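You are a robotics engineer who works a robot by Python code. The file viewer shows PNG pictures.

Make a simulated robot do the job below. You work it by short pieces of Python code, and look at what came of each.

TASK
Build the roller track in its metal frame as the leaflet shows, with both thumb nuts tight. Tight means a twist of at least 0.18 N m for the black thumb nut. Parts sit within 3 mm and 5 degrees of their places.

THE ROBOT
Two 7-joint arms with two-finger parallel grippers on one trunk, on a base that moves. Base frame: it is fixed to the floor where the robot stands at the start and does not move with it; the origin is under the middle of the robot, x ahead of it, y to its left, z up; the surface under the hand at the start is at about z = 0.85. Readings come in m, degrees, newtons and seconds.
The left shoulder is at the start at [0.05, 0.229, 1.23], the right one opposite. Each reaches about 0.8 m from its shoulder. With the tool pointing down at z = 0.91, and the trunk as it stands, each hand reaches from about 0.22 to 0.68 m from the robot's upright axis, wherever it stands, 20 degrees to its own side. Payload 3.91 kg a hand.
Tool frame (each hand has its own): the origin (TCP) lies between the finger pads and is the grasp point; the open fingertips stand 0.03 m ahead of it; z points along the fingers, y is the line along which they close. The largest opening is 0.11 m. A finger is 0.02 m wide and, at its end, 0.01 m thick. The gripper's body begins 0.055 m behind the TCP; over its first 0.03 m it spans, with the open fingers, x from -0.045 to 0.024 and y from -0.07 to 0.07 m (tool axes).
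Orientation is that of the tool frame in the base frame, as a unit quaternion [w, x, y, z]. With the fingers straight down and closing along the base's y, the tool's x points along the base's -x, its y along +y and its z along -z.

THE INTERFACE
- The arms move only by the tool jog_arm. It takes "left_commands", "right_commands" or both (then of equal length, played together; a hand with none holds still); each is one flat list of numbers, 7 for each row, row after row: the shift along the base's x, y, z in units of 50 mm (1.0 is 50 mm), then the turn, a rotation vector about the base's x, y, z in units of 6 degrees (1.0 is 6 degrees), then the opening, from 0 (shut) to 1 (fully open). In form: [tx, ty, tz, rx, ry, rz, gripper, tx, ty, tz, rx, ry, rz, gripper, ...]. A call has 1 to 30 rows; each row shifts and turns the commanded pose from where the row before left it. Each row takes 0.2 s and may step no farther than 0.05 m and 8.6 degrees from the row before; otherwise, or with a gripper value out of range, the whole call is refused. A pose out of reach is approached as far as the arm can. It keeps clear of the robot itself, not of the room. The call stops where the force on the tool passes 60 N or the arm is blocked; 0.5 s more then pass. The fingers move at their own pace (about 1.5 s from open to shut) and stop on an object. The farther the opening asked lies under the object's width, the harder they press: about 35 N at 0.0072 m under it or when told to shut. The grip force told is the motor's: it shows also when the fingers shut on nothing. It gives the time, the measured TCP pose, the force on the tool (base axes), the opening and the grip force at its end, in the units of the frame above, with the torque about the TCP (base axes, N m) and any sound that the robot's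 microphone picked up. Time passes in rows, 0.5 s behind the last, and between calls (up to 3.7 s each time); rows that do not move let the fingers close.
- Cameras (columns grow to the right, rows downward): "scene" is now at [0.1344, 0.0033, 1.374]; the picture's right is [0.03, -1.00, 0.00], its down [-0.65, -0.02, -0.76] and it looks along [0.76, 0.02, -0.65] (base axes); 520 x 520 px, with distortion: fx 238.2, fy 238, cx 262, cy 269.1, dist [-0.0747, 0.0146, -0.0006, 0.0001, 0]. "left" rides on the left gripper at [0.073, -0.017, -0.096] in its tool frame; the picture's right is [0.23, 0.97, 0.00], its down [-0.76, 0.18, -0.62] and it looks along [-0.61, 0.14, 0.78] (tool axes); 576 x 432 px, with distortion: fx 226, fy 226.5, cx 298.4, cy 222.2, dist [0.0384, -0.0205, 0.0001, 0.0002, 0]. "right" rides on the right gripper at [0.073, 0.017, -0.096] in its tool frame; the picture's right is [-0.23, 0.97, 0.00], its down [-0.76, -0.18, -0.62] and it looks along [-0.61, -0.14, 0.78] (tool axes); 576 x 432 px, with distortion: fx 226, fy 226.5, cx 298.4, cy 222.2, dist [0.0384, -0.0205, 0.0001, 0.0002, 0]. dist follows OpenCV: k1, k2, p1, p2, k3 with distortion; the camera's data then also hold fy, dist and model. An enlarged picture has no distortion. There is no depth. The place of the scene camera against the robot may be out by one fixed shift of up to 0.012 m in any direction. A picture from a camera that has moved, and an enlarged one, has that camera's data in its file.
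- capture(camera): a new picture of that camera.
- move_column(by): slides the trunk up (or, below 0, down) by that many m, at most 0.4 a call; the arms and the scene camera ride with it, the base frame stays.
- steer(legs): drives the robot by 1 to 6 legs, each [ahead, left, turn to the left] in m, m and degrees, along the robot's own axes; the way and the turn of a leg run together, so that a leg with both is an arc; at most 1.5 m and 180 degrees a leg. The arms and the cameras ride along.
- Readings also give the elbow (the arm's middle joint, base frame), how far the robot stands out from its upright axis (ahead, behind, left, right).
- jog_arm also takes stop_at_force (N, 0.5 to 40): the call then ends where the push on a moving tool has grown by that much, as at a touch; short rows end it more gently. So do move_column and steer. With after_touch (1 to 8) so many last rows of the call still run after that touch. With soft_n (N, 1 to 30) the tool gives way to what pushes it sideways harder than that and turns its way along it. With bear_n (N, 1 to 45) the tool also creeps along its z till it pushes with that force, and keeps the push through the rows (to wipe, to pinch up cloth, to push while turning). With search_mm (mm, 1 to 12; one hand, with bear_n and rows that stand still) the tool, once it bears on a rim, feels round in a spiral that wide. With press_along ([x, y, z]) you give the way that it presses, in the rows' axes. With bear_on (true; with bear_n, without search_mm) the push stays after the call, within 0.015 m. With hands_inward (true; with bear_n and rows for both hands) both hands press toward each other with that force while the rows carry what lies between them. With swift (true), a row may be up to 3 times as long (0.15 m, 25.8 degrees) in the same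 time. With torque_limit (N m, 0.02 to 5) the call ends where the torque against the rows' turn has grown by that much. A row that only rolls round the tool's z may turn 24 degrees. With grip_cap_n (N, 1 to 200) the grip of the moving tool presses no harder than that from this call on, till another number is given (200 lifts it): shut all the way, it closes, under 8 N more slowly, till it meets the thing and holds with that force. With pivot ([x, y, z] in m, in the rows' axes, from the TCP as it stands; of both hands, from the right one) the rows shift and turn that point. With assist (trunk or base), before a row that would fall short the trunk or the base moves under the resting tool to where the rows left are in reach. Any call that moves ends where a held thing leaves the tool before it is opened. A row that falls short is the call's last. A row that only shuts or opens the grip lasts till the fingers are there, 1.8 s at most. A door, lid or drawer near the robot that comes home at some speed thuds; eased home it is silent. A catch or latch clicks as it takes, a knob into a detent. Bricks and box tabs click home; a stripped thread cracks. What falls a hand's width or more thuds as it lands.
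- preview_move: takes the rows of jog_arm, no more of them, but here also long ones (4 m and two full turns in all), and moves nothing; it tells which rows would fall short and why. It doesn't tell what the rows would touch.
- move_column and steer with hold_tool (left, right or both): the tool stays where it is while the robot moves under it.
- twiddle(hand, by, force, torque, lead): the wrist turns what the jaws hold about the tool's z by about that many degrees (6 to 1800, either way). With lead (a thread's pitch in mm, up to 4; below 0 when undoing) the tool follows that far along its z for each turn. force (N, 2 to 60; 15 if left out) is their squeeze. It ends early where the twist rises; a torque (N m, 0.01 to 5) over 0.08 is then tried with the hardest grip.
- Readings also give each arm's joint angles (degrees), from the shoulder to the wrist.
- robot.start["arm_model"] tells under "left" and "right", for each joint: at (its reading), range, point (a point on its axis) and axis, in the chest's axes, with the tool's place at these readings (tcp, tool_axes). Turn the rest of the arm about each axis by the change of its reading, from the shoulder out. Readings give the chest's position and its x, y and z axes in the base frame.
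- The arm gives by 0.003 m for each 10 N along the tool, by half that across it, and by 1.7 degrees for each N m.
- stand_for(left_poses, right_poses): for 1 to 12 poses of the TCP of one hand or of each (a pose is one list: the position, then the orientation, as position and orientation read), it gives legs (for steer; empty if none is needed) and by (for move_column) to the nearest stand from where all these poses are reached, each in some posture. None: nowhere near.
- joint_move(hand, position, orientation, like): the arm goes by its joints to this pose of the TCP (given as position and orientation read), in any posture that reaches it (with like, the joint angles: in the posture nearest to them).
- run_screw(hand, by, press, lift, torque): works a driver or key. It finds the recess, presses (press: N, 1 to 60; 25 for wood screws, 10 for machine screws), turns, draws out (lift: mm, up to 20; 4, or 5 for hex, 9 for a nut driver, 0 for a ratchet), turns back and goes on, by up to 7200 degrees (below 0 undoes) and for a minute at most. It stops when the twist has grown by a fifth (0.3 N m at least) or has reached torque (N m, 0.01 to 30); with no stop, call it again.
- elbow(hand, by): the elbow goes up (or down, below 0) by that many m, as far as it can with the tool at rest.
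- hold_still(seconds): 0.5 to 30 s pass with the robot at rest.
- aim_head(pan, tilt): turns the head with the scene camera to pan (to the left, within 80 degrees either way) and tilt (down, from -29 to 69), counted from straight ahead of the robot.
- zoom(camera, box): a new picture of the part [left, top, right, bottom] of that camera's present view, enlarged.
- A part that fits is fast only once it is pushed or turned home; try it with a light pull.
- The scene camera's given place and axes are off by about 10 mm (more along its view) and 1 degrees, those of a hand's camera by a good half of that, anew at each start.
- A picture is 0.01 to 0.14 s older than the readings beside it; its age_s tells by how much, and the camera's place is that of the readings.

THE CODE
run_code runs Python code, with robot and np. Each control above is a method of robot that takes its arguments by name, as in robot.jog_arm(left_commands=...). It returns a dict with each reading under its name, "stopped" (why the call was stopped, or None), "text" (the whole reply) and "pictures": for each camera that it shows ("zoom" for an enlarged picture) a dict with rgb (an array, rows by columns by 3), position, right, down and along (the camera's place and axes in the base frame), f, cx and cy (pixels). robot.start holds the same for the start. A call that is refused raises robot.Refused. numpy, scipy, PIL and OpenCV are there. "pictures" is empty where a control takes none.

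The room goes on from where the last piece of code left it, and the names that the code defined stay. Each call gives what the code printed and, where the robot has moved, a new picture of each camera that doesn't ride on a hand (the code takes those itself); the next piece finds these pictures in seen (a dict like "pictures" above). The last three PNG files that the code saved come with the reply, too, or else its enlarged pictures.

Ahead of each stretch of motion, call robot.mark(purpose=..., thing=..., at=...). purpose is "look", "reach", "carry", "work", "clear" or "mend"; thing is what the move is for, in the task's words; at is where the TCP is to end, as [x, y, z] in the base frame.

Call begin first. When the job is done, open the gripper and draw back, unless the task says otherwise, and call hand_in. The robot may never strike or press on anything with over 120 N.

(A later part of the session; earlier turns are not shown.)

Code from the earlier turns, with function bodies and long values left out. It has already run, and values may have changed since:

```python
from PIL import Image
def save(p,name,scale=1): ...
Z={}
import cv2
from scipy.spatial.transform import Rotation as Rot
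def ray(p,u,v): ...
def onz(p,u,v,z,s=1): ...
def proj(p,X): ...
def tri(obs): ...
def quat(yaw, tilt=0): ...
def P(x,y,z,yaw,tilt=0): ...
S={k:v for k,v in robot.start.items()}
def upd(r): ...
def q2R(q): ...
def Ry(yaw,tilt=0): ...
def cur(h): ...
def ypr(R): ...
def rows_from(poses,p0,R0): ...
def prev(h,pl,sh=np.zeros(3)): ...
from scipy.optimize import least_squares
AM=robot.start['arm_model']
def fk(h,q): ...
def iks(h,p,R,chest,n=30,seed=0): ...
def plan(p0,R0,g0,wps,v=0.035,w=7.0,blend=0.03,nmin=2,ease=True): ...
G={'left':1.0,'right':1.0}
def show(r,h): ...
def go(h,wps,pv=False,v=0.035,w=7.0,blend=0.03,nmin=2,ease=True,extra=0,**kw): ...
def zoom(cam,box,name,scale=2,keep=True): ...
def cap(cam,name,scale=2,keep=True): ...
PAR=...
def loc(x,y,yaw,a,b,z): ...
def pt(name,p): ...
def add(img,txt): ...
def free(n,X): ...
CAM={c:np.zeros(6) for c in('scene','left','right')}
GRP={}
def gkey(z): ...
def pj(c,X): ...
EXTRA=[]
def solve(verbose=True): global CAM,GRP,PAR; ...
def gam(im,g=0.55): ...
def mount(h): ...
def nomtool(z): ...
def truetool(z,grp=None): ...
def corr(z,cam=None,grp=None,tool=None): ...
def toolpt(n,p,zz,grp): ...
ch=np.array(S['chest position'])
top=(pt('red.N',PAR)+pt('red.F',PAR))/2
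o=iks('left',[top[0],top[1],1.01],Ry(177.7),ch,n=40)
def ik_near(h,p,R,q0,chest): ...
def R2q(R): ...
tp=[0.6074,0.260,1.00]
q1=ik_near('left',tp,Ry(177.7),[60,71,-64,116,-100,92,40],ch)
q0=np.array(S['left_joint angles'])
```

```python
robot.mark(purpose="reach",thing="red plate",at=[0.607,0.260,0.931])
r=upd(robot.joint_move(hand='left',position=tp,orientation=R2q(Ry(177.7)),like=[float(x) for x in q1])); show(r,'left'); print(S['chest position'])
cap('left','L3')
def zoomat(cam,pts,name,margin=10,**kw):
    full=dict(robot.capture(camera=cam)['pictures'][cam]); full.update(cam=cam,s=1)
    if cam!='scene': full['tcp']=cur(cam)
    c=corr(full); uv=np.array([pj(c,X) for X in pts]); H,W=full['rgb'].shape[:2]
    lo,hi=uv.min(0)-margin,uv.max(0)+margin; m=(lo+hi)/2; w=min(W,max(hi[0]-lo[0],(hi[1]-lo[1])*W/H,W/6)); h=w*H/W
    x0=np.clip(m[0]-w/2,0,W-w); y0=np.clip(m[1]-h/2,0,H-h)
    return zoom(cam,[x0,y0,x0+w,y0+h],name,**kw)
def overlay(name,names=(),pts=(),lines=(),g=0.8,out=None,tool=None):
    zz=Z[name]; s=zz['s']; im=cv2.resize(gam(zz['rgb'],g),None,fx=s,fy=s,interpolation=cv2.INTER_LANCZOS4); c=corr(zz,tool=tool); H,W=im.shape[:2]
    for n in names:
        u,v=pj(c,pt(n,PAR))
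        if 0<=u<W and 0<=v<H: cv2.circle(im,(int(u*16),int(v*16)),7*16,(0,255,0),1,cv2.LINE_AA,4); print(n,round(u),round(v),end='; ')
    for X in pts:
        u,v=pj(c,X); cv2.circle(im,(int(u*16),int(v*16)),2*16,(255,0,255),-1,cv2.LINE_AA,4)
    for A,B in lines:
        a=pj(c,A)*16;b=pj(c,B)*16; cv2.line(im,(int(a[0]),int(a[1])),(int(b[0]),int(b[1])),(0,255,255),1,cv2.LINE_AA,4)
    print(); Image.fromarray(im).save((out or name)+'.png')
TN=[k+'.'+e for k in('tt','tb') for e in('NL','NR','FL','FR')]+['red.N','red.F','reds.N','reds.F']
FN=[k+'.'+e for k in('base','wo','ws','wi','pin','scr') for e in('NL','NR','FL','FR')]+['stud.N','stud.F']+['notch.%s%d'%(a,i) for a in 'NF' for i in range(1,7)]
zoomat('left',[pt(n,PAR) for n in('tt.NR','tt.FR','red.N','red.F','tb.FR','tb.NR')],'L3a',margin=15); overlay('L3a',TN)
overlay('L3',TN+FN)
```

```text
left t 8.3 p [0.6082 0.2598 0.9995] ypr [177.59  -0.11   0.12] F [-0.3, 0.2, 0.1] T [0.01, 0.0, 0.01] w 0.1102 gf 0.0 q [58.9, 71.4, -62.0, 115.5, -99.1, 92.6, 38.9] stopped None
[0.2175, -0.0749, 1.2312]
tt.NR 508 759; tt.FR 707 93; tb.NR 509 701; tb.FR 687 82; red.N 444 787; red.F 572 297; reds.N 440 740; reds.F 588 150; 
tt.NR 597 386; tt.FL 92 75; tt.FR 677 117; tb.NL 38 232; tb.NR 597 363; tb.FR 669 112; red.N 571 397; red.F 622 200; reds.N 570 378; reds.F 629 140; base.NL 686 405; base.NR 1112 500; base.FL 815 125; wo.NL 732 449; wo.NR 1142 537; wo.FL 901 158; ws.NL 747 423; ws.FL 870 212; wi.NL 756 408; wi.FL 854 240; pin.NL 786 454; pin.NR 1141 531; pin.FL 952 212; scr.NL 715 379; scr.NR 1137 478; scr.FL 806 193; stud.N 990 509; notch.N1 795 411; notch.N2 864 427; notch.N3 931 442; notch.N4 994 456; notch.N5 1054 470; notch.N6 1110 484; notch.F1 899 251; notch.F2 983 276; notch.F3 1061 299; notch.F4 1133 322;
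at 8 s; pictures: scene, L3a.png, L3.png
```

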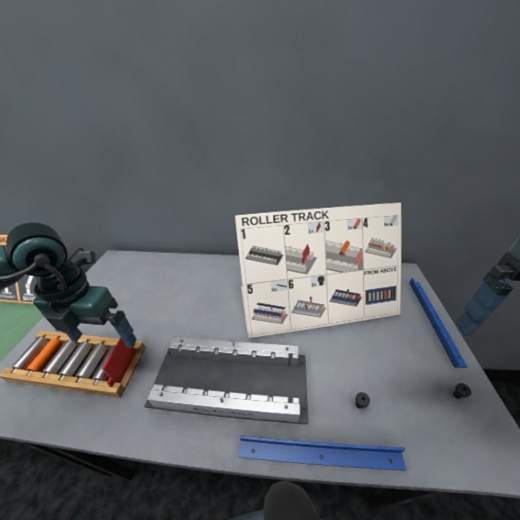

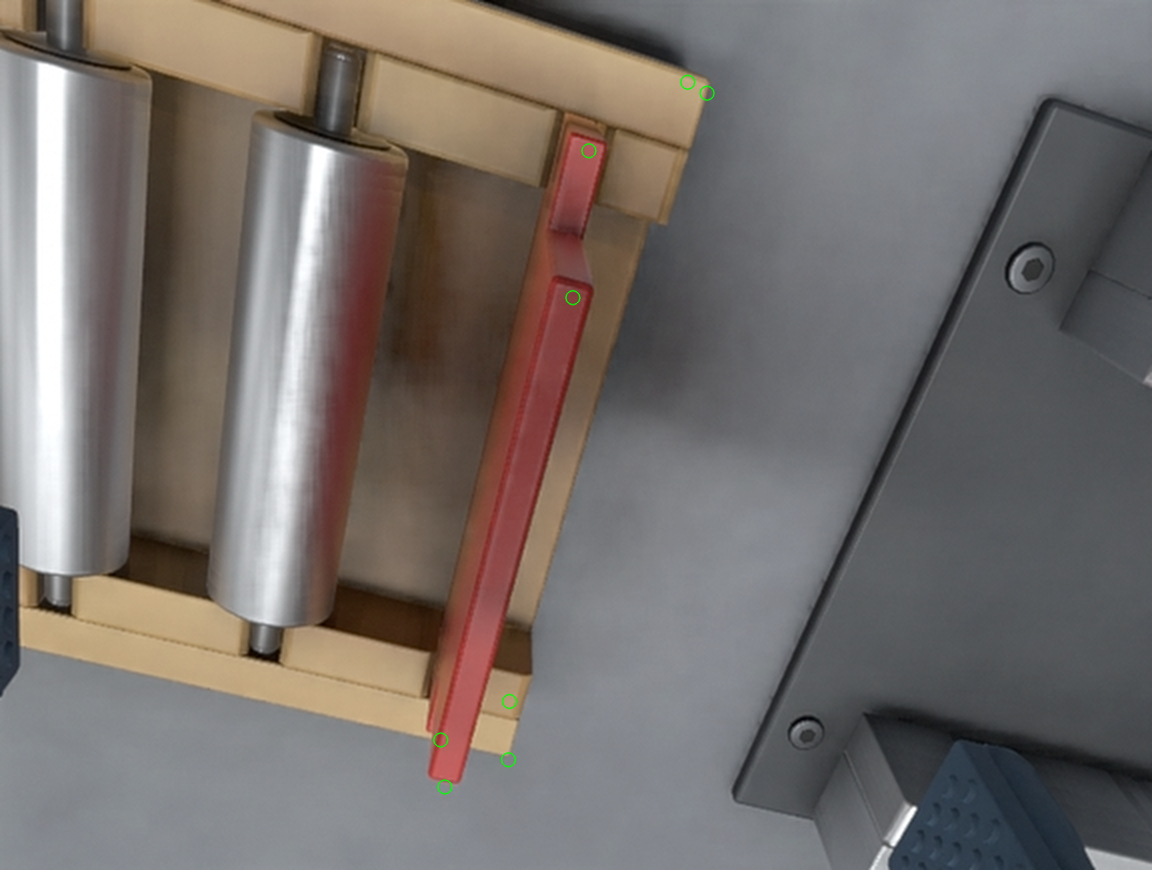

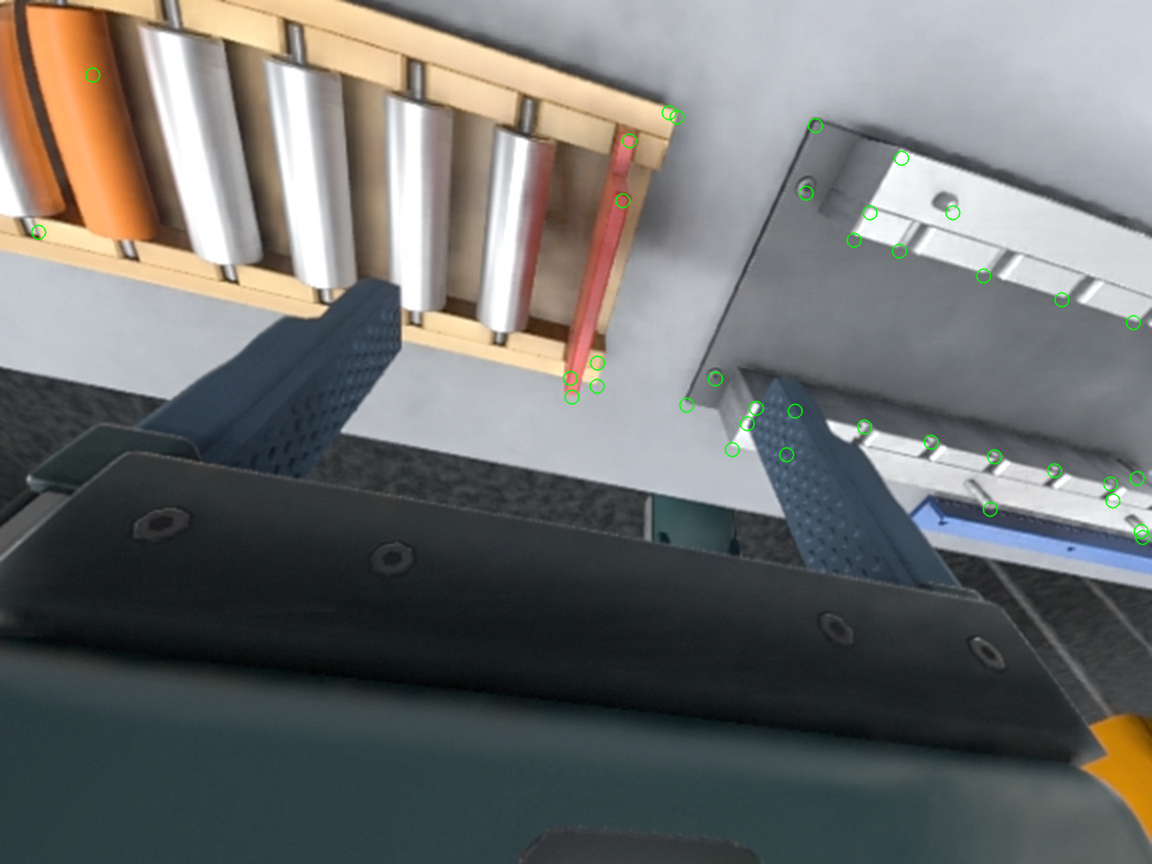

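```python
add('L3a','tt.FR 709 78;tt.NR 510 755;red.F 573 283;red.N 445 780;reds.F 588 135;base.FL 1046 97;scr.FL 1031 268;scr.NL 807 734;base.NL 733 799')
solve(False)
zoom('left',[336,45,576,225+45],'L3b'); overlay('L3b',FN)
zoom('left',[0,0,260,195],'L3c')
```

```text
base.NL 136 605; base.NR 942 787; base.FL 376 74; wo.NL 224 690; wo.NR 1002 856; wo.FL 541 134; ws.NL 252 640; ws.NR 1057 820; ws.FL 482 238; wi.NL 269 611; wi.NR 1090 799; wi.FL 453 290; pin.NL 327 700; pin.NR 999 844; pin.FL 638 238; scr.NL 191 555; scr.NR 990 745; scr.FL 361 202; stud.N 709 802; notch.N1 343 616; notch.N2 474 647; notch.N3 599 675; notch.N4 717 703; notch.N5 830 729; notch.N6 938 754; notch.F1 538 311; notch.F2 697 359; notch.F3 845 404; notch.F4 985 446; notch.F5 1117 486;
at 8 s; pictures: L3b.png, L3c.png
```

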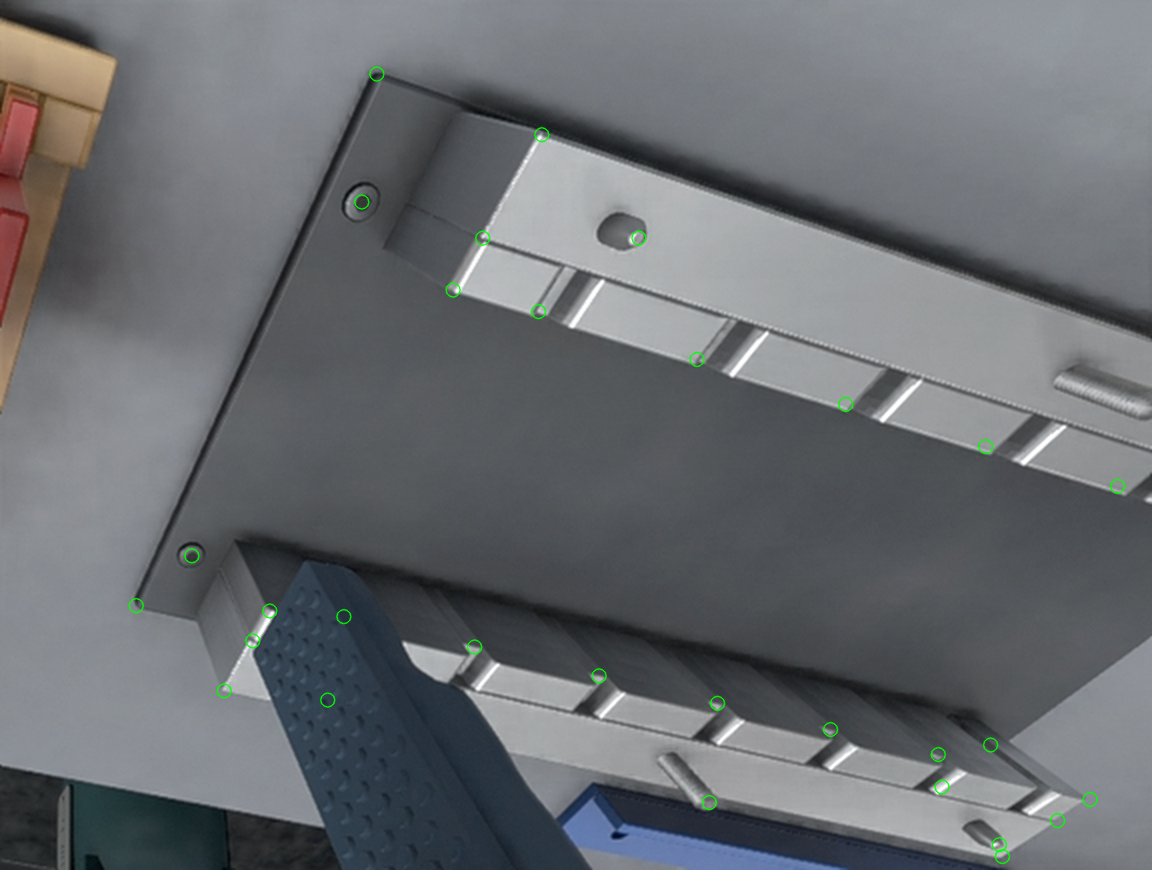

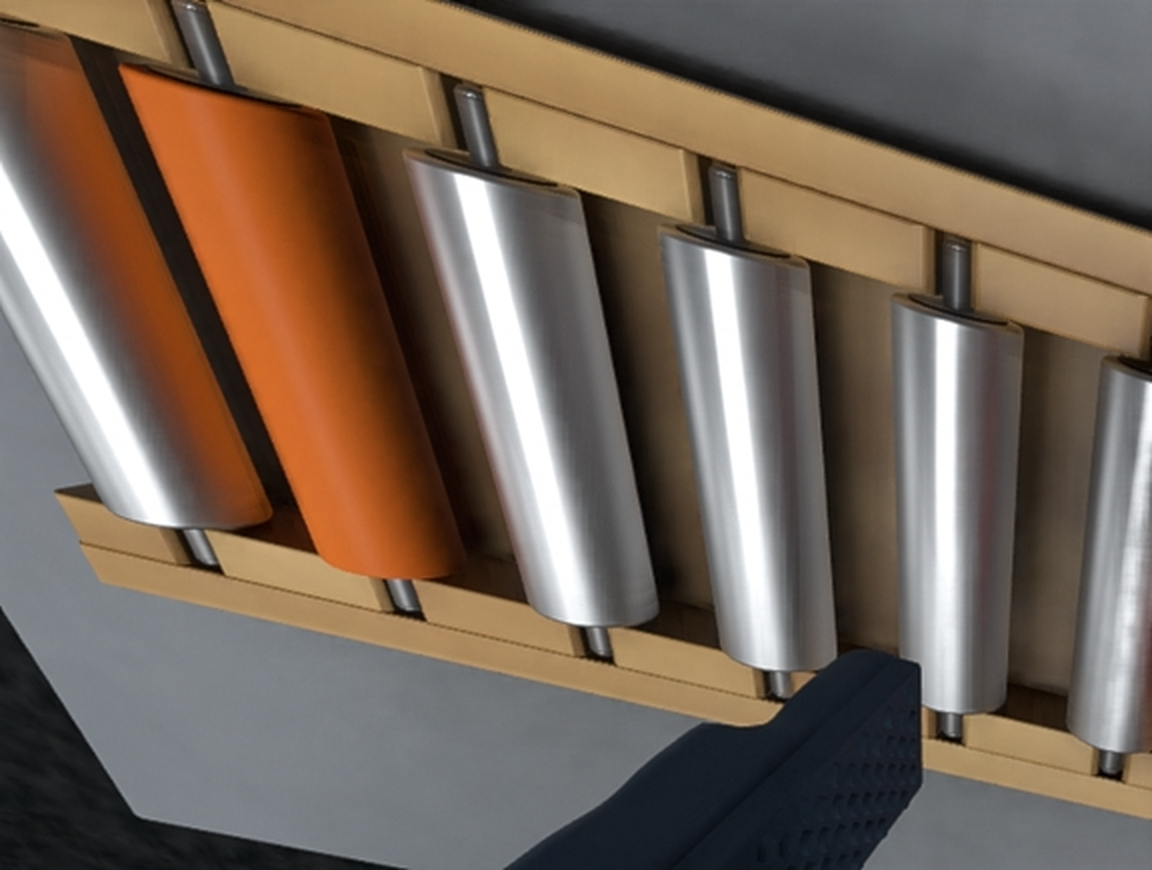

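```python
add('L3b','base.NL 134 605;base.FL 376 72;wo.NL 224 691;wo.FL 541 134;ws.FL 482 237;wi.NL 269 610;wi.FL 452 290;pin.FL 636 238;scr.NL 191 554;scr.FL 361 202;stud.N 707 801;pin.NR 998 843;wi.NR 1088 799;ws.NR 1056 819')
add('L3c','tt.NL 101 582')
solve()
def toloc(X,w='f',p=None):
    p=p or PAR; c,s=np.cos(np.radians(p[w+'yaw'])),np.sin(np.radians(p[w+'yaw'])); d=np.array(X)-[p[w+'x'],p[w+'y'],p['z0']]
    return np.array([c*d[0]+s*d[1],-s*d[0]+c*d[1],d[2]])
def fr(a,b,z_): return loc(PAR['fx'],PAR['fy'],PAR['fyaw'],a,b,PAR['z0']+z_)
def tr(a,b,z_): return loc(PAR['tx'],PAR['ty'],PAR['tyaw'],a,b,PAR['z0']+z_)
def at(img,u,v,zrel,w='f'):
    return toloc(onz(corr(Z[img]),u,v,PAR['z0']+zrel,Z[img]['s']),w)
def tri2(obs):
    return tri([(corr(Z[i]),u,v,Z[i]['s']) for i,u,v in obs])
for u,v in[(871,577),(900,580),(872,345),(891,346)]: print('slot',at('Sframe2',u,v,PAR['zw']))
for u,v in[(164,306),(190,313),(198,585),(220,590)]: print('slotL',at('Lframe2',u,v,PAR['zw']))
for o in [[('Ltray2',384,247),('Stray2',670,618),('Rtray0',524,292)],[('Ltray2',516,290),('Stray2',556,608),('Rtray0',692,263)],[('Ltray2',646,330),('Stray2',442,598),('Rtray0',869,232)],[('Ltray2',771,371),('Stray2',329,588),('Rtray0',1049,201)],[('Ltray2',894,412),('Stray2',215,578)],[('Ltray2',1011,450),('Stray2',105,567)],[('L3a',343,53),('Ltray2',228,551)],[('L3c',955,243),('Ltray2',349,584)]]:
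    X,e=tri2(o); print(toloc(X,'t'),e)
for u,v in[(555,278),(593,288)]: print('plate',at('L3a',u,v,PAR['zr'],'t'))
```

```text
cost 101.1530834841445 n 252 rms 0.986959721860486
z0=0.8496(1.0) fx=0.5982(0.5) fy=0.0185(0.4) fyaw=-2.3106(0.1) bw=0.0734(0.2) bl=0.1647(0.3) zb=0.0033(0.5) wo=0.0713(0.2) ws=0.0526(0.2) wi=0.0423(0.2) wl=0.1443(0.2) zw=0.0436(0.5) pa=0.0608(0.2) pb=0.1198(0.2) zp=0.0524(0.5) zs=0.0628(0.5) sa=0.0499(0.2) sb=0.1559(0.3) zsc=0.0065(0.5) n0=0.1196(0.4) pit=0.0420(0.1) zn=0.0372(0.7) tx=0.6133(0.6) ty=0.3881(0.7) tyaw=-2.2814(0.1) to=0.0616(0.1) tl=0.1448(0.3) zt=0.0264(0.4) ra=-0.0001(0.2) rb=-0.1281(0.3) rw=0.0384(0.1) rs=0.0513(0.2) zr=0.0785(0.4) zrs=0.0419(0.5) r1hL_x=0.4690(0.6) r1hL_y=-0.0409(0.5) r1hL_z=0.8540(1.2) r1hM_x=0.4639(0.8) r1hM_y=-0.1608(0.9) r1hM_z=0.8546(2.0) r1hR_x=0.4593(0.7) r1hR_y=-0.2809(0.7) r1hR_z=0.8535(1.4) nut1_x=0.5572(0.7) nut1_y=-0.2512(0.7) nut1_z=0.8798(1.3) nut2_x=0.5766(1.4) nut2_y=-0.4661(1.8) nut2_z=0.8799(2.0) r2hN_x=0.6635(2.3) r2hN_y=-0.5168(2.5) r2hN_z=0.8543(2.7) r2hM_x=0.7829(3.6) r2hM_y=-0.5219(3.2) r2hM_z=0.8546(3.4) r2hF_x=0.9098(8.4) r2hF_y=-0.5325(6.2) r2hF_z=0.8493(6.1) leafL_x=0.7078(0.9) leafL_y=-0.0120(0.6) leafL_z=0.8525(1.3) leafR_x=0.7932(2.6) leafR_y=-0.4227(2.2) leafR_z=0.8539(2.8) tipx=0.0097(0.1) tipz=0.0300(0.5) tipy=0.0006(0.2) gx=0.0233(0.3) gz=-0.0635(0.6) gy1=0.0252(0.2) gy2=0.0458(0.2)
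scene [-3.3 -0.3 17.8] [ 0.82 -0.88  0.04] [0.8 1.  1. ]
left [0.9 3.6 8. ] [-0.21  0.46 -1.44] [0.2 0.4 0.6]
right [  3.8   3.6 -11.6] [-0.44 -0.24 -0.15] [0.2 0.4 0.7]
('left', np.float64(0.2073), np.float64(0.1975), np.float64(1.3132)) [ 0.   0.2 -0.2] [ 0.03 -0.    0.01]
('left', np.float64(0.2074), np.float64(0.1976), np.float64(1.3132)) [-0.2  0.1  0.3] [ 0.   -0.02 -0.01]
('left', np.float64(0.4236), np.float64(0.1238), np.float64(1.314)) [ 0.1  0.  -0.1] [0.02 0.04 0.06]
('left', np.float64(0.6821), np.float64(0.2738), np.float64(1.0952)) [-0.6 -0.1 -0. ] [-0.07 -0.   -0.06]
('right', np.float64(0.3416), np.float64(-0.0272), np.float64(1.2798)) [ 0.3 -0.6  0.1] [-0.03 -0.05 -0.04]
('right', np.float64(0.4761), np.float64(-0.3565), np.float64(1.2452)) [ 0.2  0.3 -0.1] [-0.02 -0.   -0.06]
('scene', np.float64(0.1344), np.float64(0.0033), np.float64(1.374)) [-0.   0.   0.1] [-0.01 -0.01  0.01]
('scene', np.float64(0.3518), np.float64(-0.0709), np.float64(1.3755)) [ 0.1 -0.  -0.1] [0.01 0.   0.  ]
[('frame0', 'wo.NL', [0.6, 4.3]), ('Lf1', 'tool.tip.--', [-0.8, 2.4]), ('Rf2', 'tool.tip.+-', [-0.0, -4.5])]
slot [-0.0423 -0.1231  0.0436]
slot [-0.0425 -0.1329  0.0436]
slot [ 0.0427 -0.1234  0.0436]
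slot [ 0.0428 -0.1308  0.0436]
slotL [-0.0426 -0.132   0.0436]
slotL [-0.043  -0.1241  0.0436]
slotL [ 0.0524 -0.132   0.0436]
slotL [ 0.052  -0.1242  0.0436]
[-0.0508 -0.09    0.0257] [0.2, 0.2, 0.4]
[-0.0504 -0.0482  0.0248] [0.2, 0.3, 0.5]
[-0.0507 -0.0067  0.0252] [0.4, 0.1, 0.4]
[-0.0505  0.0355  0.0248] [0.3, 0.1, 0.4]
[-0.0499  0.0801  0.0229] [0.1, 0.1]
[-0.0499  0.1212  0.0239] [0.0, 0.0]
[ 0.051  -0.0905  0.0272] [0.1, 0.1]
[ 0.051  -0.0488  0.0269] [0.4, 0.4]
plate [ 0.0383 -0.1258  0.0785]
plate [ 0.0385 -0.1308  0.0785]
at 8 s; pictures: none, as the robot has not moved
```

```python
CMD={'left':(truetool(Z['L3'])[0],Ry(177.7)),'right':(truetool(Z['R2'])[0],Ry(0.18))}
print(CMD['left'][0],ypr(truetool(Z['L3'])[1]))
LOG=[]
def run(h,poses,pv=False,**kw):
    p0,R0=CMD[h]; rows=rows_from(poses,p0,R0)
    if pv:
        print(len(poses),'rows',robot.preview_move(**{h+'_commands':rows})['text']); return
    r=upd(robot.jog_arm(**{h+'_commands':rows},**kw)); G[h]=poses[-1][2]; show(r,h)
    p,R=cur(h); d=p-poses[-1][0]; print('   meas-cmd mm',np.round(d*1000,1),'deg',np.round(np.degrees((R*poses[-1][1].inv()).as_rotvec()),2),'chest z',S['chest position'][2])
    LOG.append((h,np.array(poses[-1][0]),d))
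    if r['stopped'] or kw.get('bear_n') or kw.get('soft_n'): CMD[h]=(p,R)
    else: CMD[h]=(np.array(poses[-1][0]),poses[-1][1])
    return r
def path(h,wps,start=None,**kw):
    p0,R0,g0=(CMD[h][0],CMD[h][1],G[h]) if start is None else start
    return plan(p0,R0,g0,wps,**kw)
def gw(w): return w/0.11
RT_=Ry(180+PAR['tyaw']); gp=tr(0,-0.1283,0.0825)
ps=path('left',[(gp,RT_,gw(0.02))],v=0.016)
ps=[(p,R,gw(0.02)) for p,R,g in ps]+[(gp,RT_,0.0)]
run('left',ps,pv=True)
robot.mark(purpose="reach",thing="red plate",at=[float(x) for x in gp])
r=run('left',ps)
cap('left','L4'); overlay('L4',TN)
zoomat('scene',[gp+[0,0.06,0.04],gp-[0,0.06,0.08]],'S4');
```

```text
[0.6078 0.2597 0.9994] [177.5035  -0.0637   0.1661]
8 rows every row is in reach
left t 10.8 p [0.6064 0.2605 0.9333] ypr [177.59  -0.23   0.12] F [-0.1, -0.1, 0.4] T [-0.01, -0.03, 0.03] w 0.0048 gf 34.8 q [51.8, 69.7, -65.7, 112.1, -105.9, 83.9, 37.9] stopped None
   > left joints allow a turn about the tool's z of: [210.0, -130.0]
   meas-cmd mm [-1.8  0.6  1.2] deg [-0.11  0.23 -0.12] chest z 1.2311
tt.NR 597 463; tt.FR 713 125; tb.NR 598 427; tb.FL 935 661; tb.FR 697 117; red.N 563 509; red.F 638 259; reds.N 562 462; reds.F 645 160;
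at 11 s; pictures: scene, L4.png, S4.png
```

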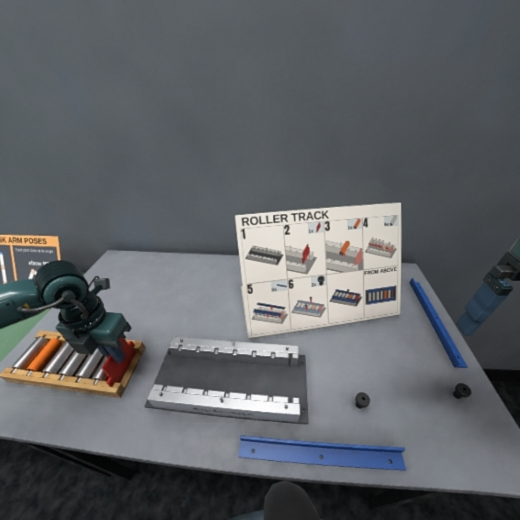

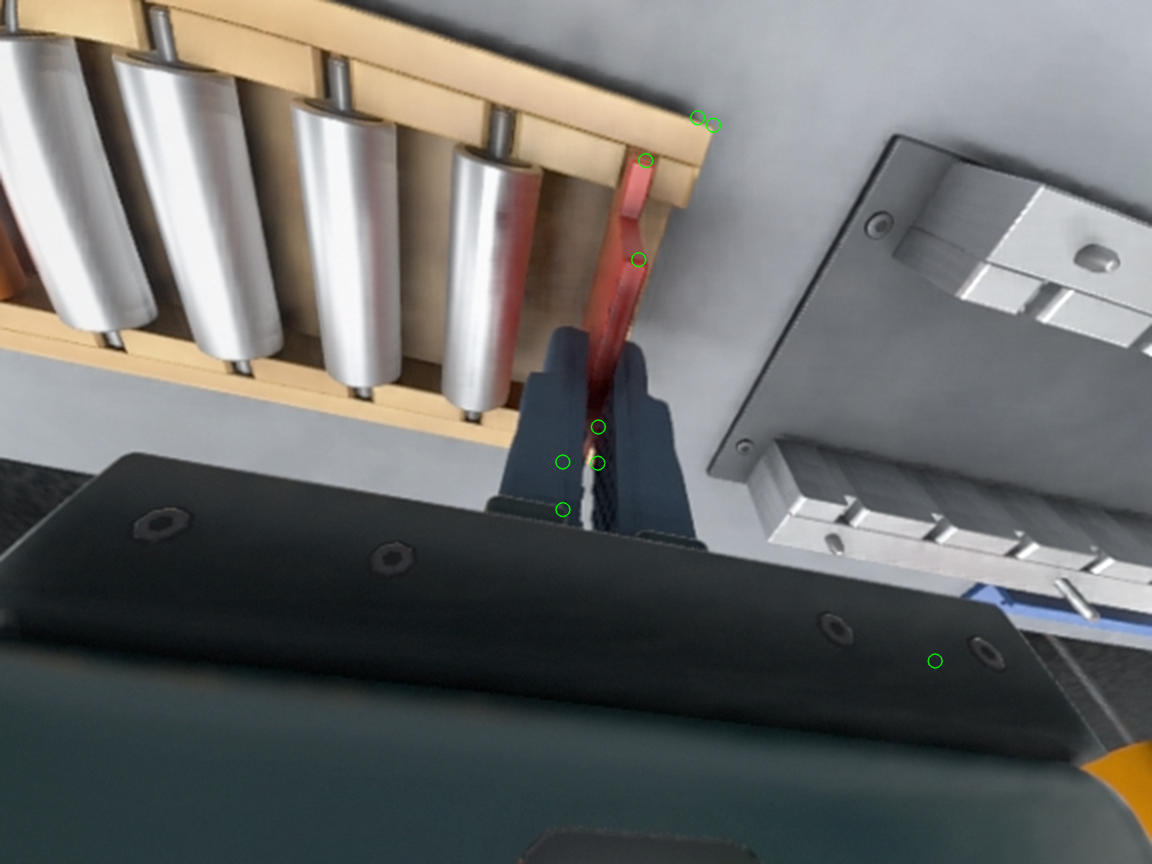

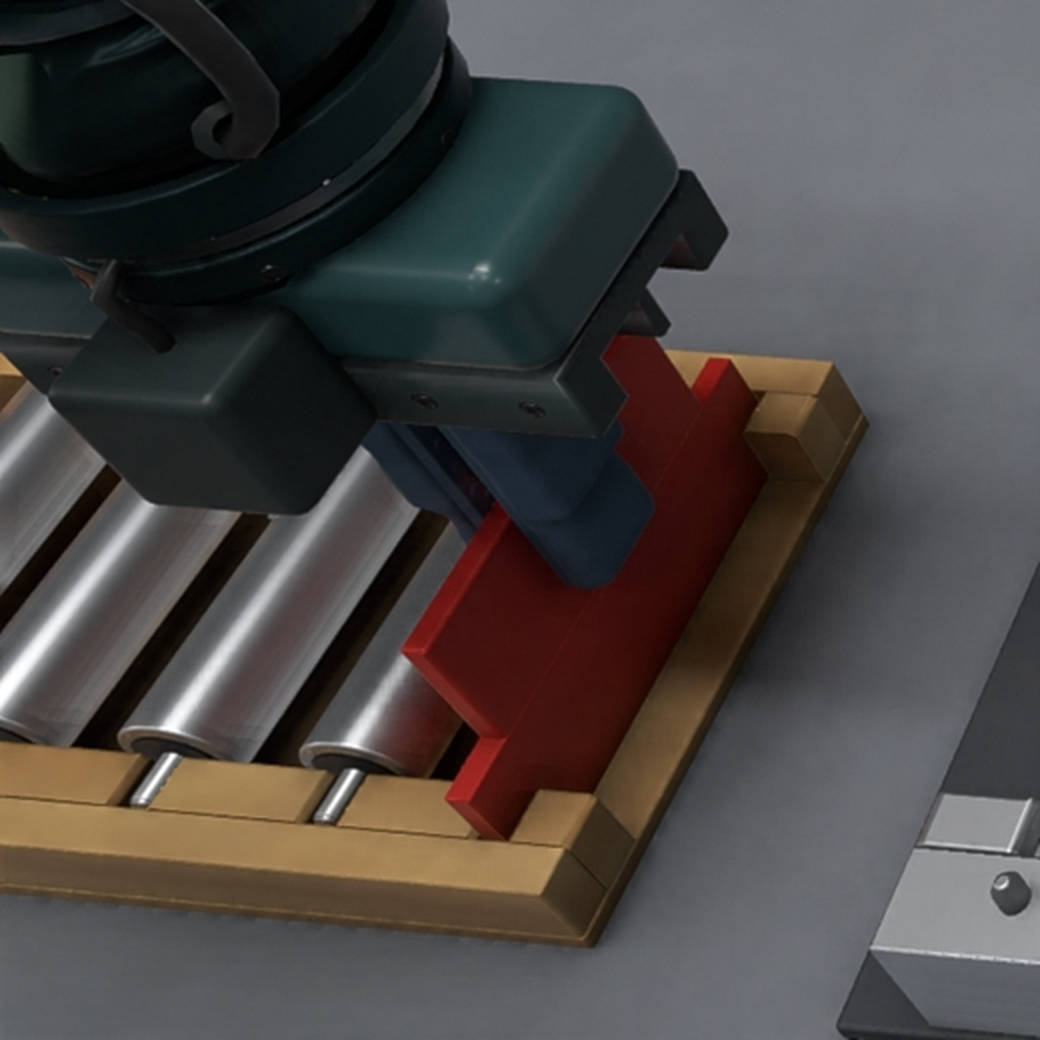

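```python
zoom('left',[230,45,576,305],'L4a'); overlay('L4a',TN+FN)
```

```text
tt.NR 225 625; tt.FR 413 77; tb.NR 226 566; tb.FR 387 65; red.N 168 702; red.F 292 292; reds.N 167 623; reds.F 303 133; base.NL 405 642; base.FL 711 92; wo.NL 504 752; wo.FL 947 175; ws.NL 539 706; ws.FL 855 295; wi.NL 560 679; wi.FL 810 354; pin.NL 620 769; pin.FL 1060 302; scr.NL 467 597; scr.FL 682 238; notch.N1 638 678; notch.N2 777 707; notch.N3 907 734; notch.N4 1029 759; notch.N5 1145 783; notch.F1 900 373; notch.F2 1076 425;
at 11 s; pictures: L4a.png
```

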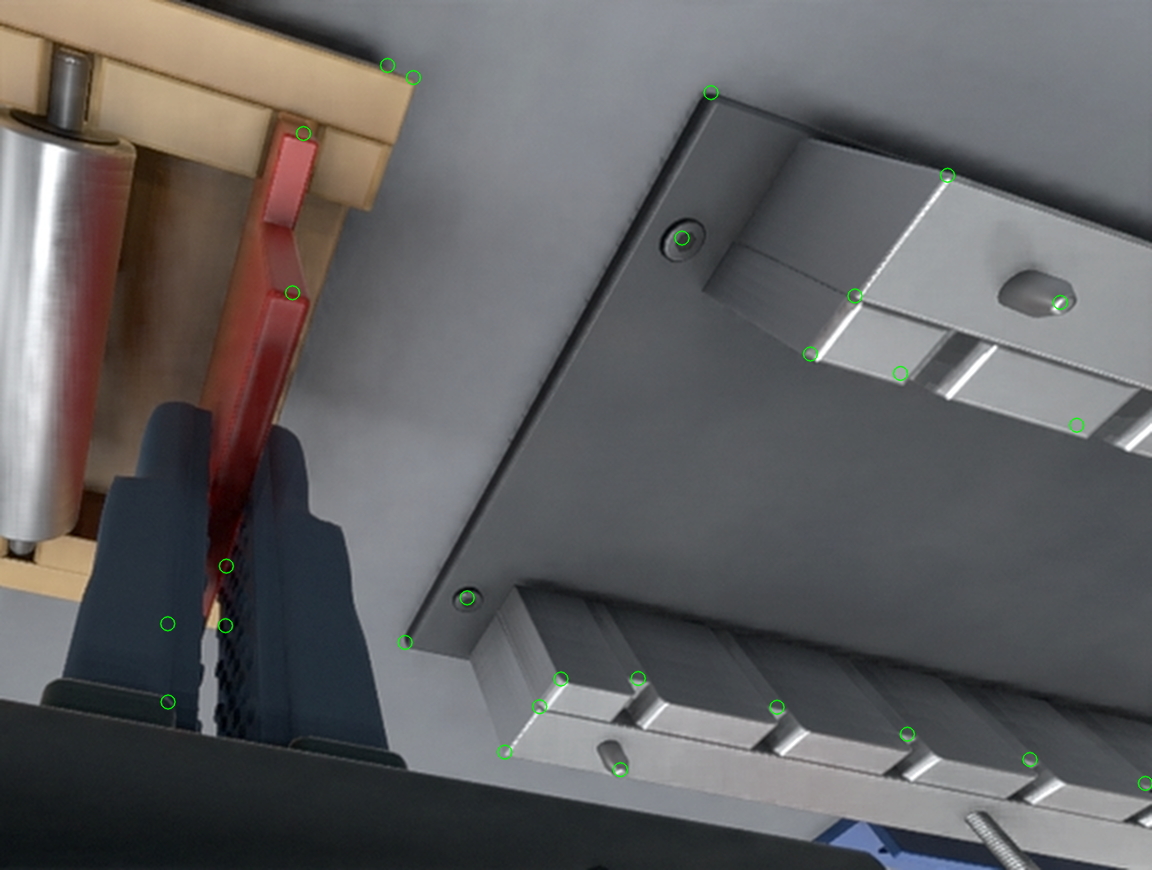

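```python
add('L4a','base.NL 405 642;base.FL 712 94;wo.NL 504 752;wo.FL 948 177;ws.NL 539 707;ws.FL 857 299;wi.NL 560 681;wi.FL 812 357;pin.NL 620 769;pin.FL 1061 303;scr.NL 467 598;scr.FL 683 239;tt.FR 415 79')
solve(False)
t,R=truetool(Z['L4a']); print('true-cmd',(t-CMD['left'][0])*1000,ypr(R))
pF=onz(corr(Z['L4a']),289,294,PAR['z0']+PAR['zr'],2); sF=onz(corr(Z['L4a']),301,136,PAR['z0']+PAR['zrs'],2)
print(toloc(pF,'t'),toloc(sF,'t'),toloc(t,'t'))
RF_=Ry(180+PAR['fyaw'])
off=toloc(t,'t')-[0,0,0]; da=off[0]
zg=toloc(CMD['left'][0],'t')[2]
hov=fr(toloc(CMD['left'][0],'t')[0],-0.128,zg+0.049)
p0=CMD['left'][0]
ps=path('left',[(p0+[0,0,0.035],RT_,0)],v=0.014,ease=False)
ps+=path('left',[(p0+[0,0,0.085],RT_,0),(hov+[0,0,0.036],RF_,0),(hov,RF_,0)],start=ps[-1],v=0.036,blend=0.025)
run('left',ps,pv=True)
robot.mark(purpose="carry",thing="red plate",at=[float(x) for x in hov-[0,0,0.048]])
r=run('left',ps)
cap('left','L5',keep=False)
zoomat('left',[fr(a,b,z_) for a in(-0.075,0.075) for b in(-0.165,-0.08) for z_ in(0,0.05)],'L5a',margin=5); overlay('L5a',FN)
zoomat('scene',[fr(a,b,z_) for a in(-0.075,0.075) for b in(-0.165,-0.08) for z_ in(0,0.09)],'S5',margin=3); overlay('S5',FN)
```

```text
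true-cmd [-0.7769  0.5266  0.4458] [177.6477  -0.2131   0.0679]
[ 0.0383 -0.1275  0.0784] [ 0.0509 -0.1276  0.0418] [-0.0008 -0.1277  0.0827]
18 rows every row is in reach
left t 14.9 p [ 0.5918 -0.1113  0.9816] ypr [177.59  -0.23   0.12] F [0.5, 0.5, -0.4] T [0.01, 0.02, -0.01] w 0.0047 gf 35.3 q [73.7, 9.5, -83.8, 99.4, -105.2, 95.8, 85.6] stopped None
   > left joints allow a turn about the tool's z of: [260.0, -90.0]
   meas-cmd mm [-1.2 -1.9  0.5] deg [-0.11  0.23 -0.09] chest z 1.2311
base.NR 593 704; base.FR 785 157; wo.NR 531 761; wo.FR 723 141; ws.NR 548 709; ws.FR 686 262; wi.NR 557 677; wi.FR 667 322; pin.NR 450 733; pin.FR 573 171; scr.NR 588 642; scr.FR 709 270; notch.N4 8 539; notch.N5 187 580; notch.N6 355 618; notch.F5 174 168; notch.F6 399 236; 
base.NR 709 984; base.FR 668 280; wo.NR 621 885; wo.FR 598 187; ws.NR 617 774; ws.FR 600 262; wi.NR 615 715; wi.FR 602 305; pin.NR 489 791; pin.FR 492 199; scr.NR 659 839; scr.FR 637 363; notch.N5 118 686; notch.N6 332 705; notch.F5 167 288; notch.F6 354 302;
at 15 s; pictures: scene, L5a.png, S5.png
```

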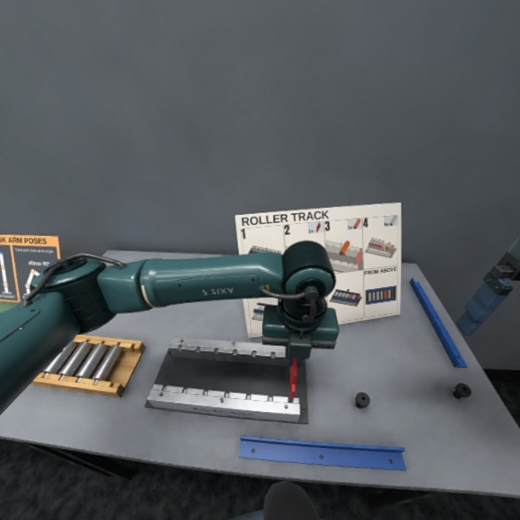

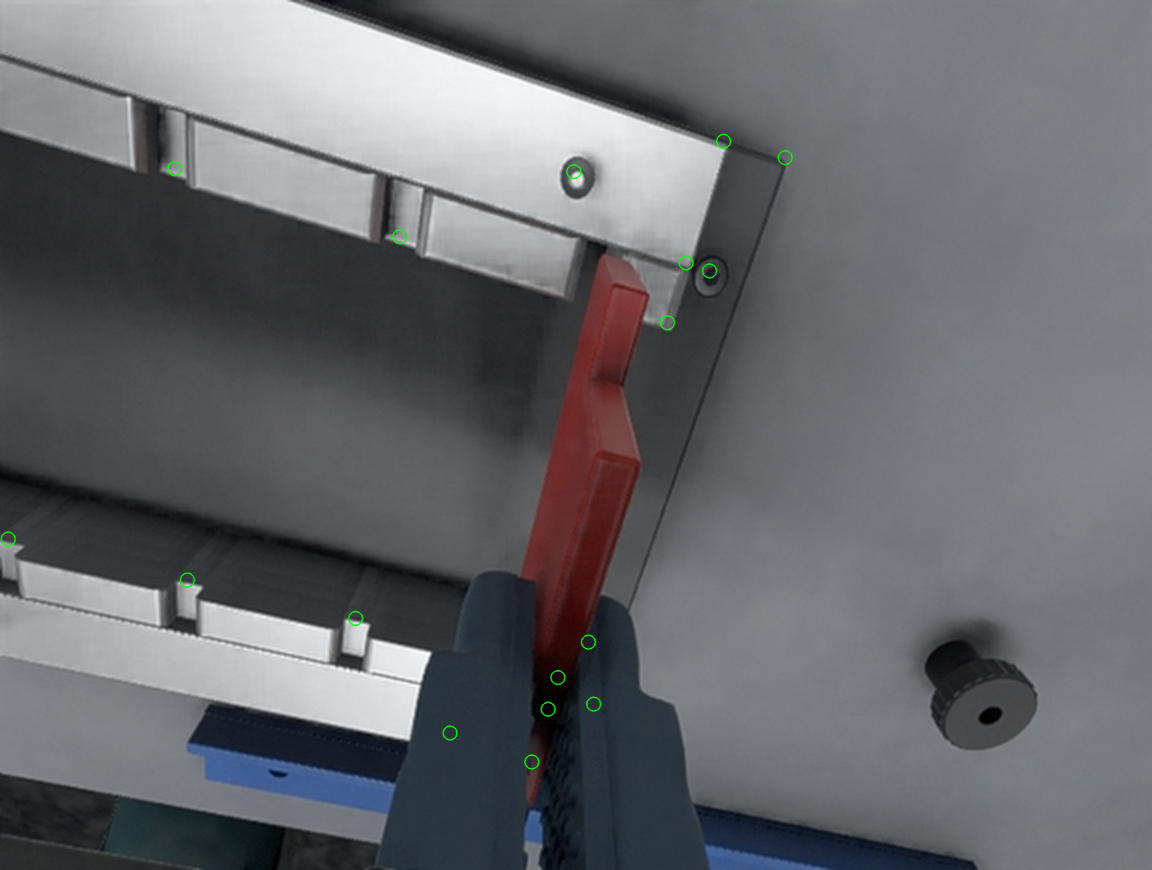

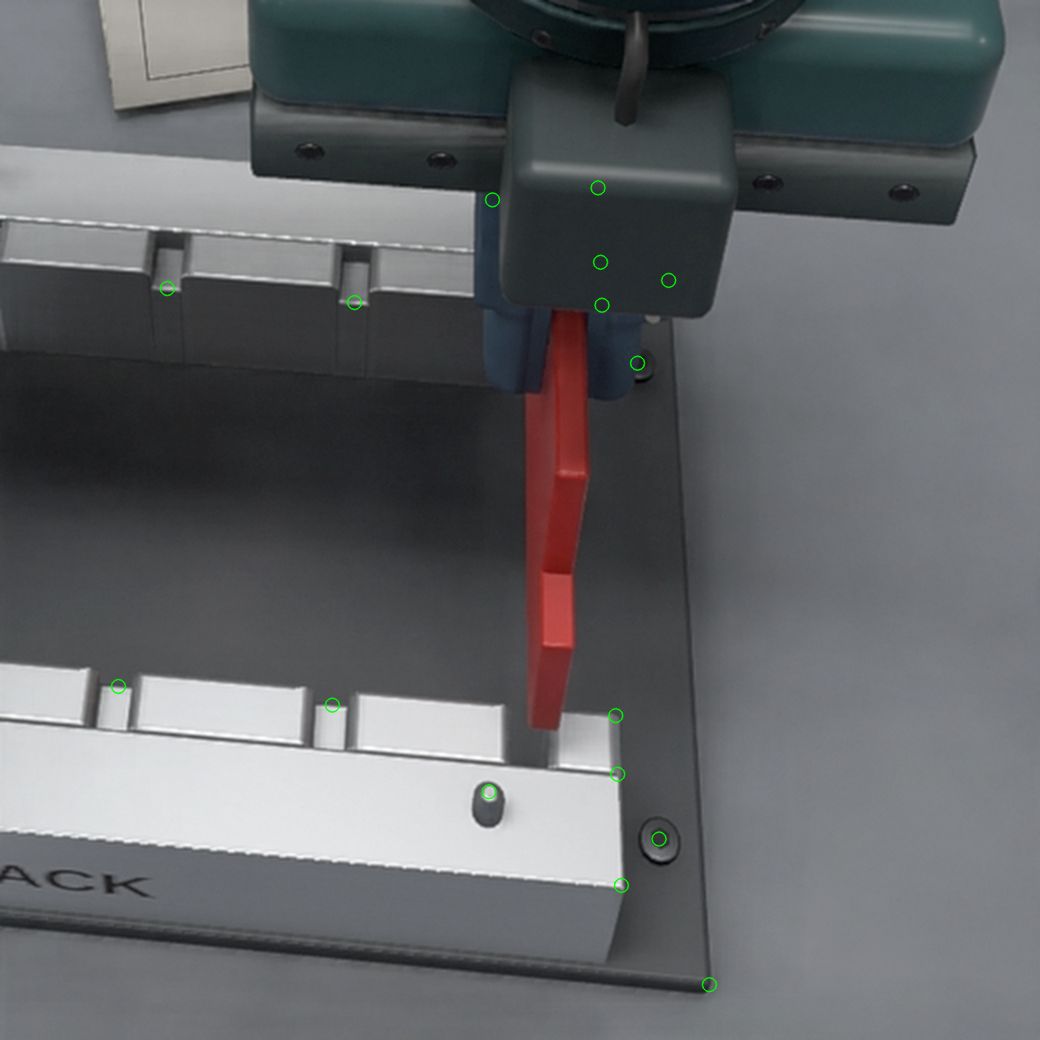

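```python
add('L5a','wo.FR 725 146;base.FR 787 162;ws.FR 690 268;wi.FR 671 326;pin.FR 576 178;scr.FR 710 276;notch.F5 176 175;notch.F6 401 243;notch.N5 189 584;notch.N6 357 622;notch.N4 10 543;nut1 990 715')
add('S5','base.NR 709 985;wo.NR 622 886;ws.NR 619 774;wi.NR 617 716;pin.NR 489 792;scr.NR 659 840;notch.N5 118 686;notch.N6 332 706;notch.F5 167 289;notch.F6 354 303')
solve()
t,R=truetool(Z['L5a']); print('true-cmd',(t-CMD['left'][0])*1000,ypr(R),toloc(t))
zt_=toloc(t)[2]-0.0827
print('F top',at('L5a',617,458,0.0785+zt_),'sh',at('L5a',630,289,0.0419+zt_),'bot',at('L5a',618,258,0.003+zt_))
print('N top',at('S5',571,474,0.0785+zt_),'sh',at('S5',557,644,0.0419+zt_),'bot',at('S5',544,728,0.003+zt_))
print('slot',[at('S5',u,v,PAR['zw']) for u,v in[(501,760),(556,768),(506,760),(549,767)]],at('L5a',578,238,PAR['zw']))
```

```text
cost 107.82777885700963 n 287 rms 0.9577295705345115
z0=0.8500(0.8) fx=0.5980(0.4) fy=0.0183(0.3) fyaw=-2.3299(0.1) bw=0.0734(0.1) bl=0.1646(0.2) zb=0.0032(0.5) wo=0.0713(0.1) ws=0.0526(0.1) wi=0.0423(0.1) wl=0.1443(0.2) zw=0.0437(0.4) pa=0.0608(0.1) pb=0.1198(0.2) zp=0.0524(0.5) zs=0.0628(0.5) sa=0.0499(0.1) sb=0.1559(0.2) zsc=0.0064(0.5) n0=0.1196(0.4) pit=0.0419(0.1) zn=0.0373(0.5) tx=0.6132(0.5) ty=0.3879(0.5) tyaw=-2.3022(0.1) to=0.0616(0.1) tl=0.1447(0.3) zt=0.0264(0.4) ra=-0.0000(0.2) rb=-0.1281(0.3) rw=0.0384(0.1) rs=0.0513(0.2) zr=0.0785(0.4) zrs=0.0418(0.5) r1hL_x=0.4688(0.5) r1hL_y=-0.0410(0.5) r1hL_z=0.8543(1.1) r1hM_x=0.4637(0.8) r1hM_y=-0.1609(0.8) r1hM_z=0.8549(2.0) r1hR_x=0.4590(0.6) r1hR_y=-0.2810(0.6) r1hR_z=0.8538(1.3) nut1_x=0.5570(0.5) nut1_y=-0.2512(0.6) nut1_z=0.8798(1.0) nut2_x=0.5762(1.4) nut2_y=-0.4662(1.7) nut2_z=0.8803(2.0) r2hN_x=0.6631(2.2) r2hN_y=-0.5170(2.5) r2hN_z=0.8548(2.7) r2hM_x=0.7824(3.5) r2hM_y=-0.5220(3.1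) r2hM_z=0.8551(3.3) r2hF_x=0.9095(8.3) r2hF_y=-0.5329(6.2) r2hF_z=0.8497(6.1) leafL_x=0.7076(0.8) leafL_y=-0.0122(0.6) leafL_z=0.8529(1.2) leafR_x=0.7927(2.6) leafR_y=-0.4229(2.1) leafR_z=0.8544(2.7) tipx=0.0097(0.1) tipz=0.0300(0.5) tipy=0.0006(0.2) gx=0.0234(0.3) gz=-0.0636(0.6) gy1=0.0252(0.2) gy2=0.0459(0.2)
scene [-3.4 -0.3 17.4] [ 0.84 -0.86  0.05] [0.8 1.  1. ]
left [0.9 3.6 7.8] [-0.23  0.45 -1.43] [0.1 0.4 0.6]
right [  3.8   3.6 -11.9] [-0.45 -0.24 -0.14] [0.2 0.4 0.7]
('left', np.float64(0.2073), np.float64(0.1975), np.float64(1.3132)) [ 0.   0.2 -0.2] [0.02 0.   0.01]
('left', np.float64(0.2074), np.float64(0.1976), np.float64(1.3132)) [-0.2  0.   0.3] [-0.   -0.01 -0.02]
('left', np.float64(0.4236), np.float64(0.1238), np.float64(1.314)) [ 0.  -0.1  0. ] [0.01 0.04 0.05]
('left', np.float64(0.6667), np.float64(-0.0982), np.float64(1.0768)) [ 0.5  0.5 -0.3] [-0.01 -0.02 -0.03]
('left', np.float64(0.6818), np.float64(0.2742), np.float64(1.0277)) [-0.  0. -0.] [-0.    0.04  0.04]
('left', np.float64(0.6821), np.float64(0.2738), np.float64(1.0952)) [-0.8 -0.3  0.1] [-0.08 -0.   -0.07]
('right', np.float64(0.3416), np.float64(-0.0272), np.float64(1.2798)) [ 0.3 -0.7  0.2] [-0.03 -0.05 -0.05]
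('right', np.float64(0.4761), np.float64(-0.3565), np.float64(1.2452)) [ 0.1  0.2 -0.1] [-0.03  0.   -0.07]
('scene', np.float64(0.1344), np.float64(0.0033), np.float64(1.374)) [-0.  0.  0.] [-0.   -0.    0.01]
('scene', np.float64(0.3518), np.float64(-0.0709), np.float64(1.3755)) [ 0.1 -0.1 -0.1] [ 0.01  0.01 -0.  ]
('scene', np.float64(0.3519), np.float64(-0.0709), np.float64(1.3752)) [-0.   0.1  0. ] [ 0.   -0.01  0.  ]
[('frame0', 'wo.NL', [0.5, 4.1]), ('Lf1', 'tool.tip.--', [-0.8, 2.5]), ('Rf2', 'tool.tip.+-', [-0.0, -4.5])]
true-cmd [-0.1126 -1.8791 -0.077 ] [177.5833  -0.1809   0.1236] [ 0.0001 -0.1297  0.1311]
F top [ 0.039  -0.1295  0.1269] sh [ 0.0516 -0.1296  0.0903] bot [ 0.0515 -0.1303  0.0514]
N top [-0.0371 -0.1293  0.1269] sh [-0.0497 -0.1295  0.0903] bot [-0.0486 -0.13    0.0514]
slot [array([-0.0519, -0.1224,  0.0437]), array([-0.0524, -0.1327,  0.0437]), array([-0.0518, -0.1234,  0.0437]), array([-0.0524, -0.1314,  0.0437])] [ 0.052  -0.1228  0.0437]
at 15 s; pictures: none, as the robot has not moved
```

```python
def fv(a,b,z_): return fr(a,b,z_)-fr(0,0,0)
p0,R0=CMD['left']
ps=[(p0+fv(-0.0007,0.0022,-0.003),RF_,0)]+[(p0+fv(-0.0007,0.0022,-d),RF_,0) for d in np.arange(0.007,0.0515,0.004)]
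print(len(ps),ps[-1][0]-p0)
r=run('left',ps,stop_at_force=6)
zoomat('left',[fr(a,b,z_) for a in(-0.075,0.075) for b in(-0.165,-0.08) for z_ in(0,0.05)],'L6a',margin=5); overlay('L6a',FN)
zoomat('scene',[fr(a,b,z_) for a in(-0.075,0.075) for b in(-0.165,-0.08) for z_ in(0,0.09)],'S6',margin=3)
print(toloc(cur('left')[0]),toloc(nomtool(Z['L6a'])[0]))
```

```text
13 [-0.0006  0.0022 -0.051 ]
left t 17.8 p [ 0.5928 -0.1089  0.9322] ypr [177.59  -0.22   0.23] F [0.7, -2.4, 2.4] T [-0.14, 0.0, -0.01] w 0.0047 gf 35.0 q [69.4, 10.2, -87.7, 97.5, -110.1, 90.8, 84.0] stopped None
   > left joints allow a turn about the tool's z of: [260.0, -100.0]
   meas-cmd mm [ 0.4 -1.7  2.1] deg [-0.22  0.23 -0.09] chest z 1.2311
base.NR 562 657; base.FR 767 144; wo.NR 504 728; wo.FR 720 129; ws.NR 521 683; ws.FR 673 260; wi.NR 531 656; wi.FR 651 321; pin.NR 424 710; pin.FR 555 164; scr.NR 558 605; scr.FR 686 259; notch.N5 160 565; notch.N6 330 600; notch.F5 118 159; notch.F6 364 231; 
[-0.     -0.1273  0.0822] [-0.0006 -0.1277  0.0823]
at 18 s; pictures: scene, L6a.png, S6.png
```

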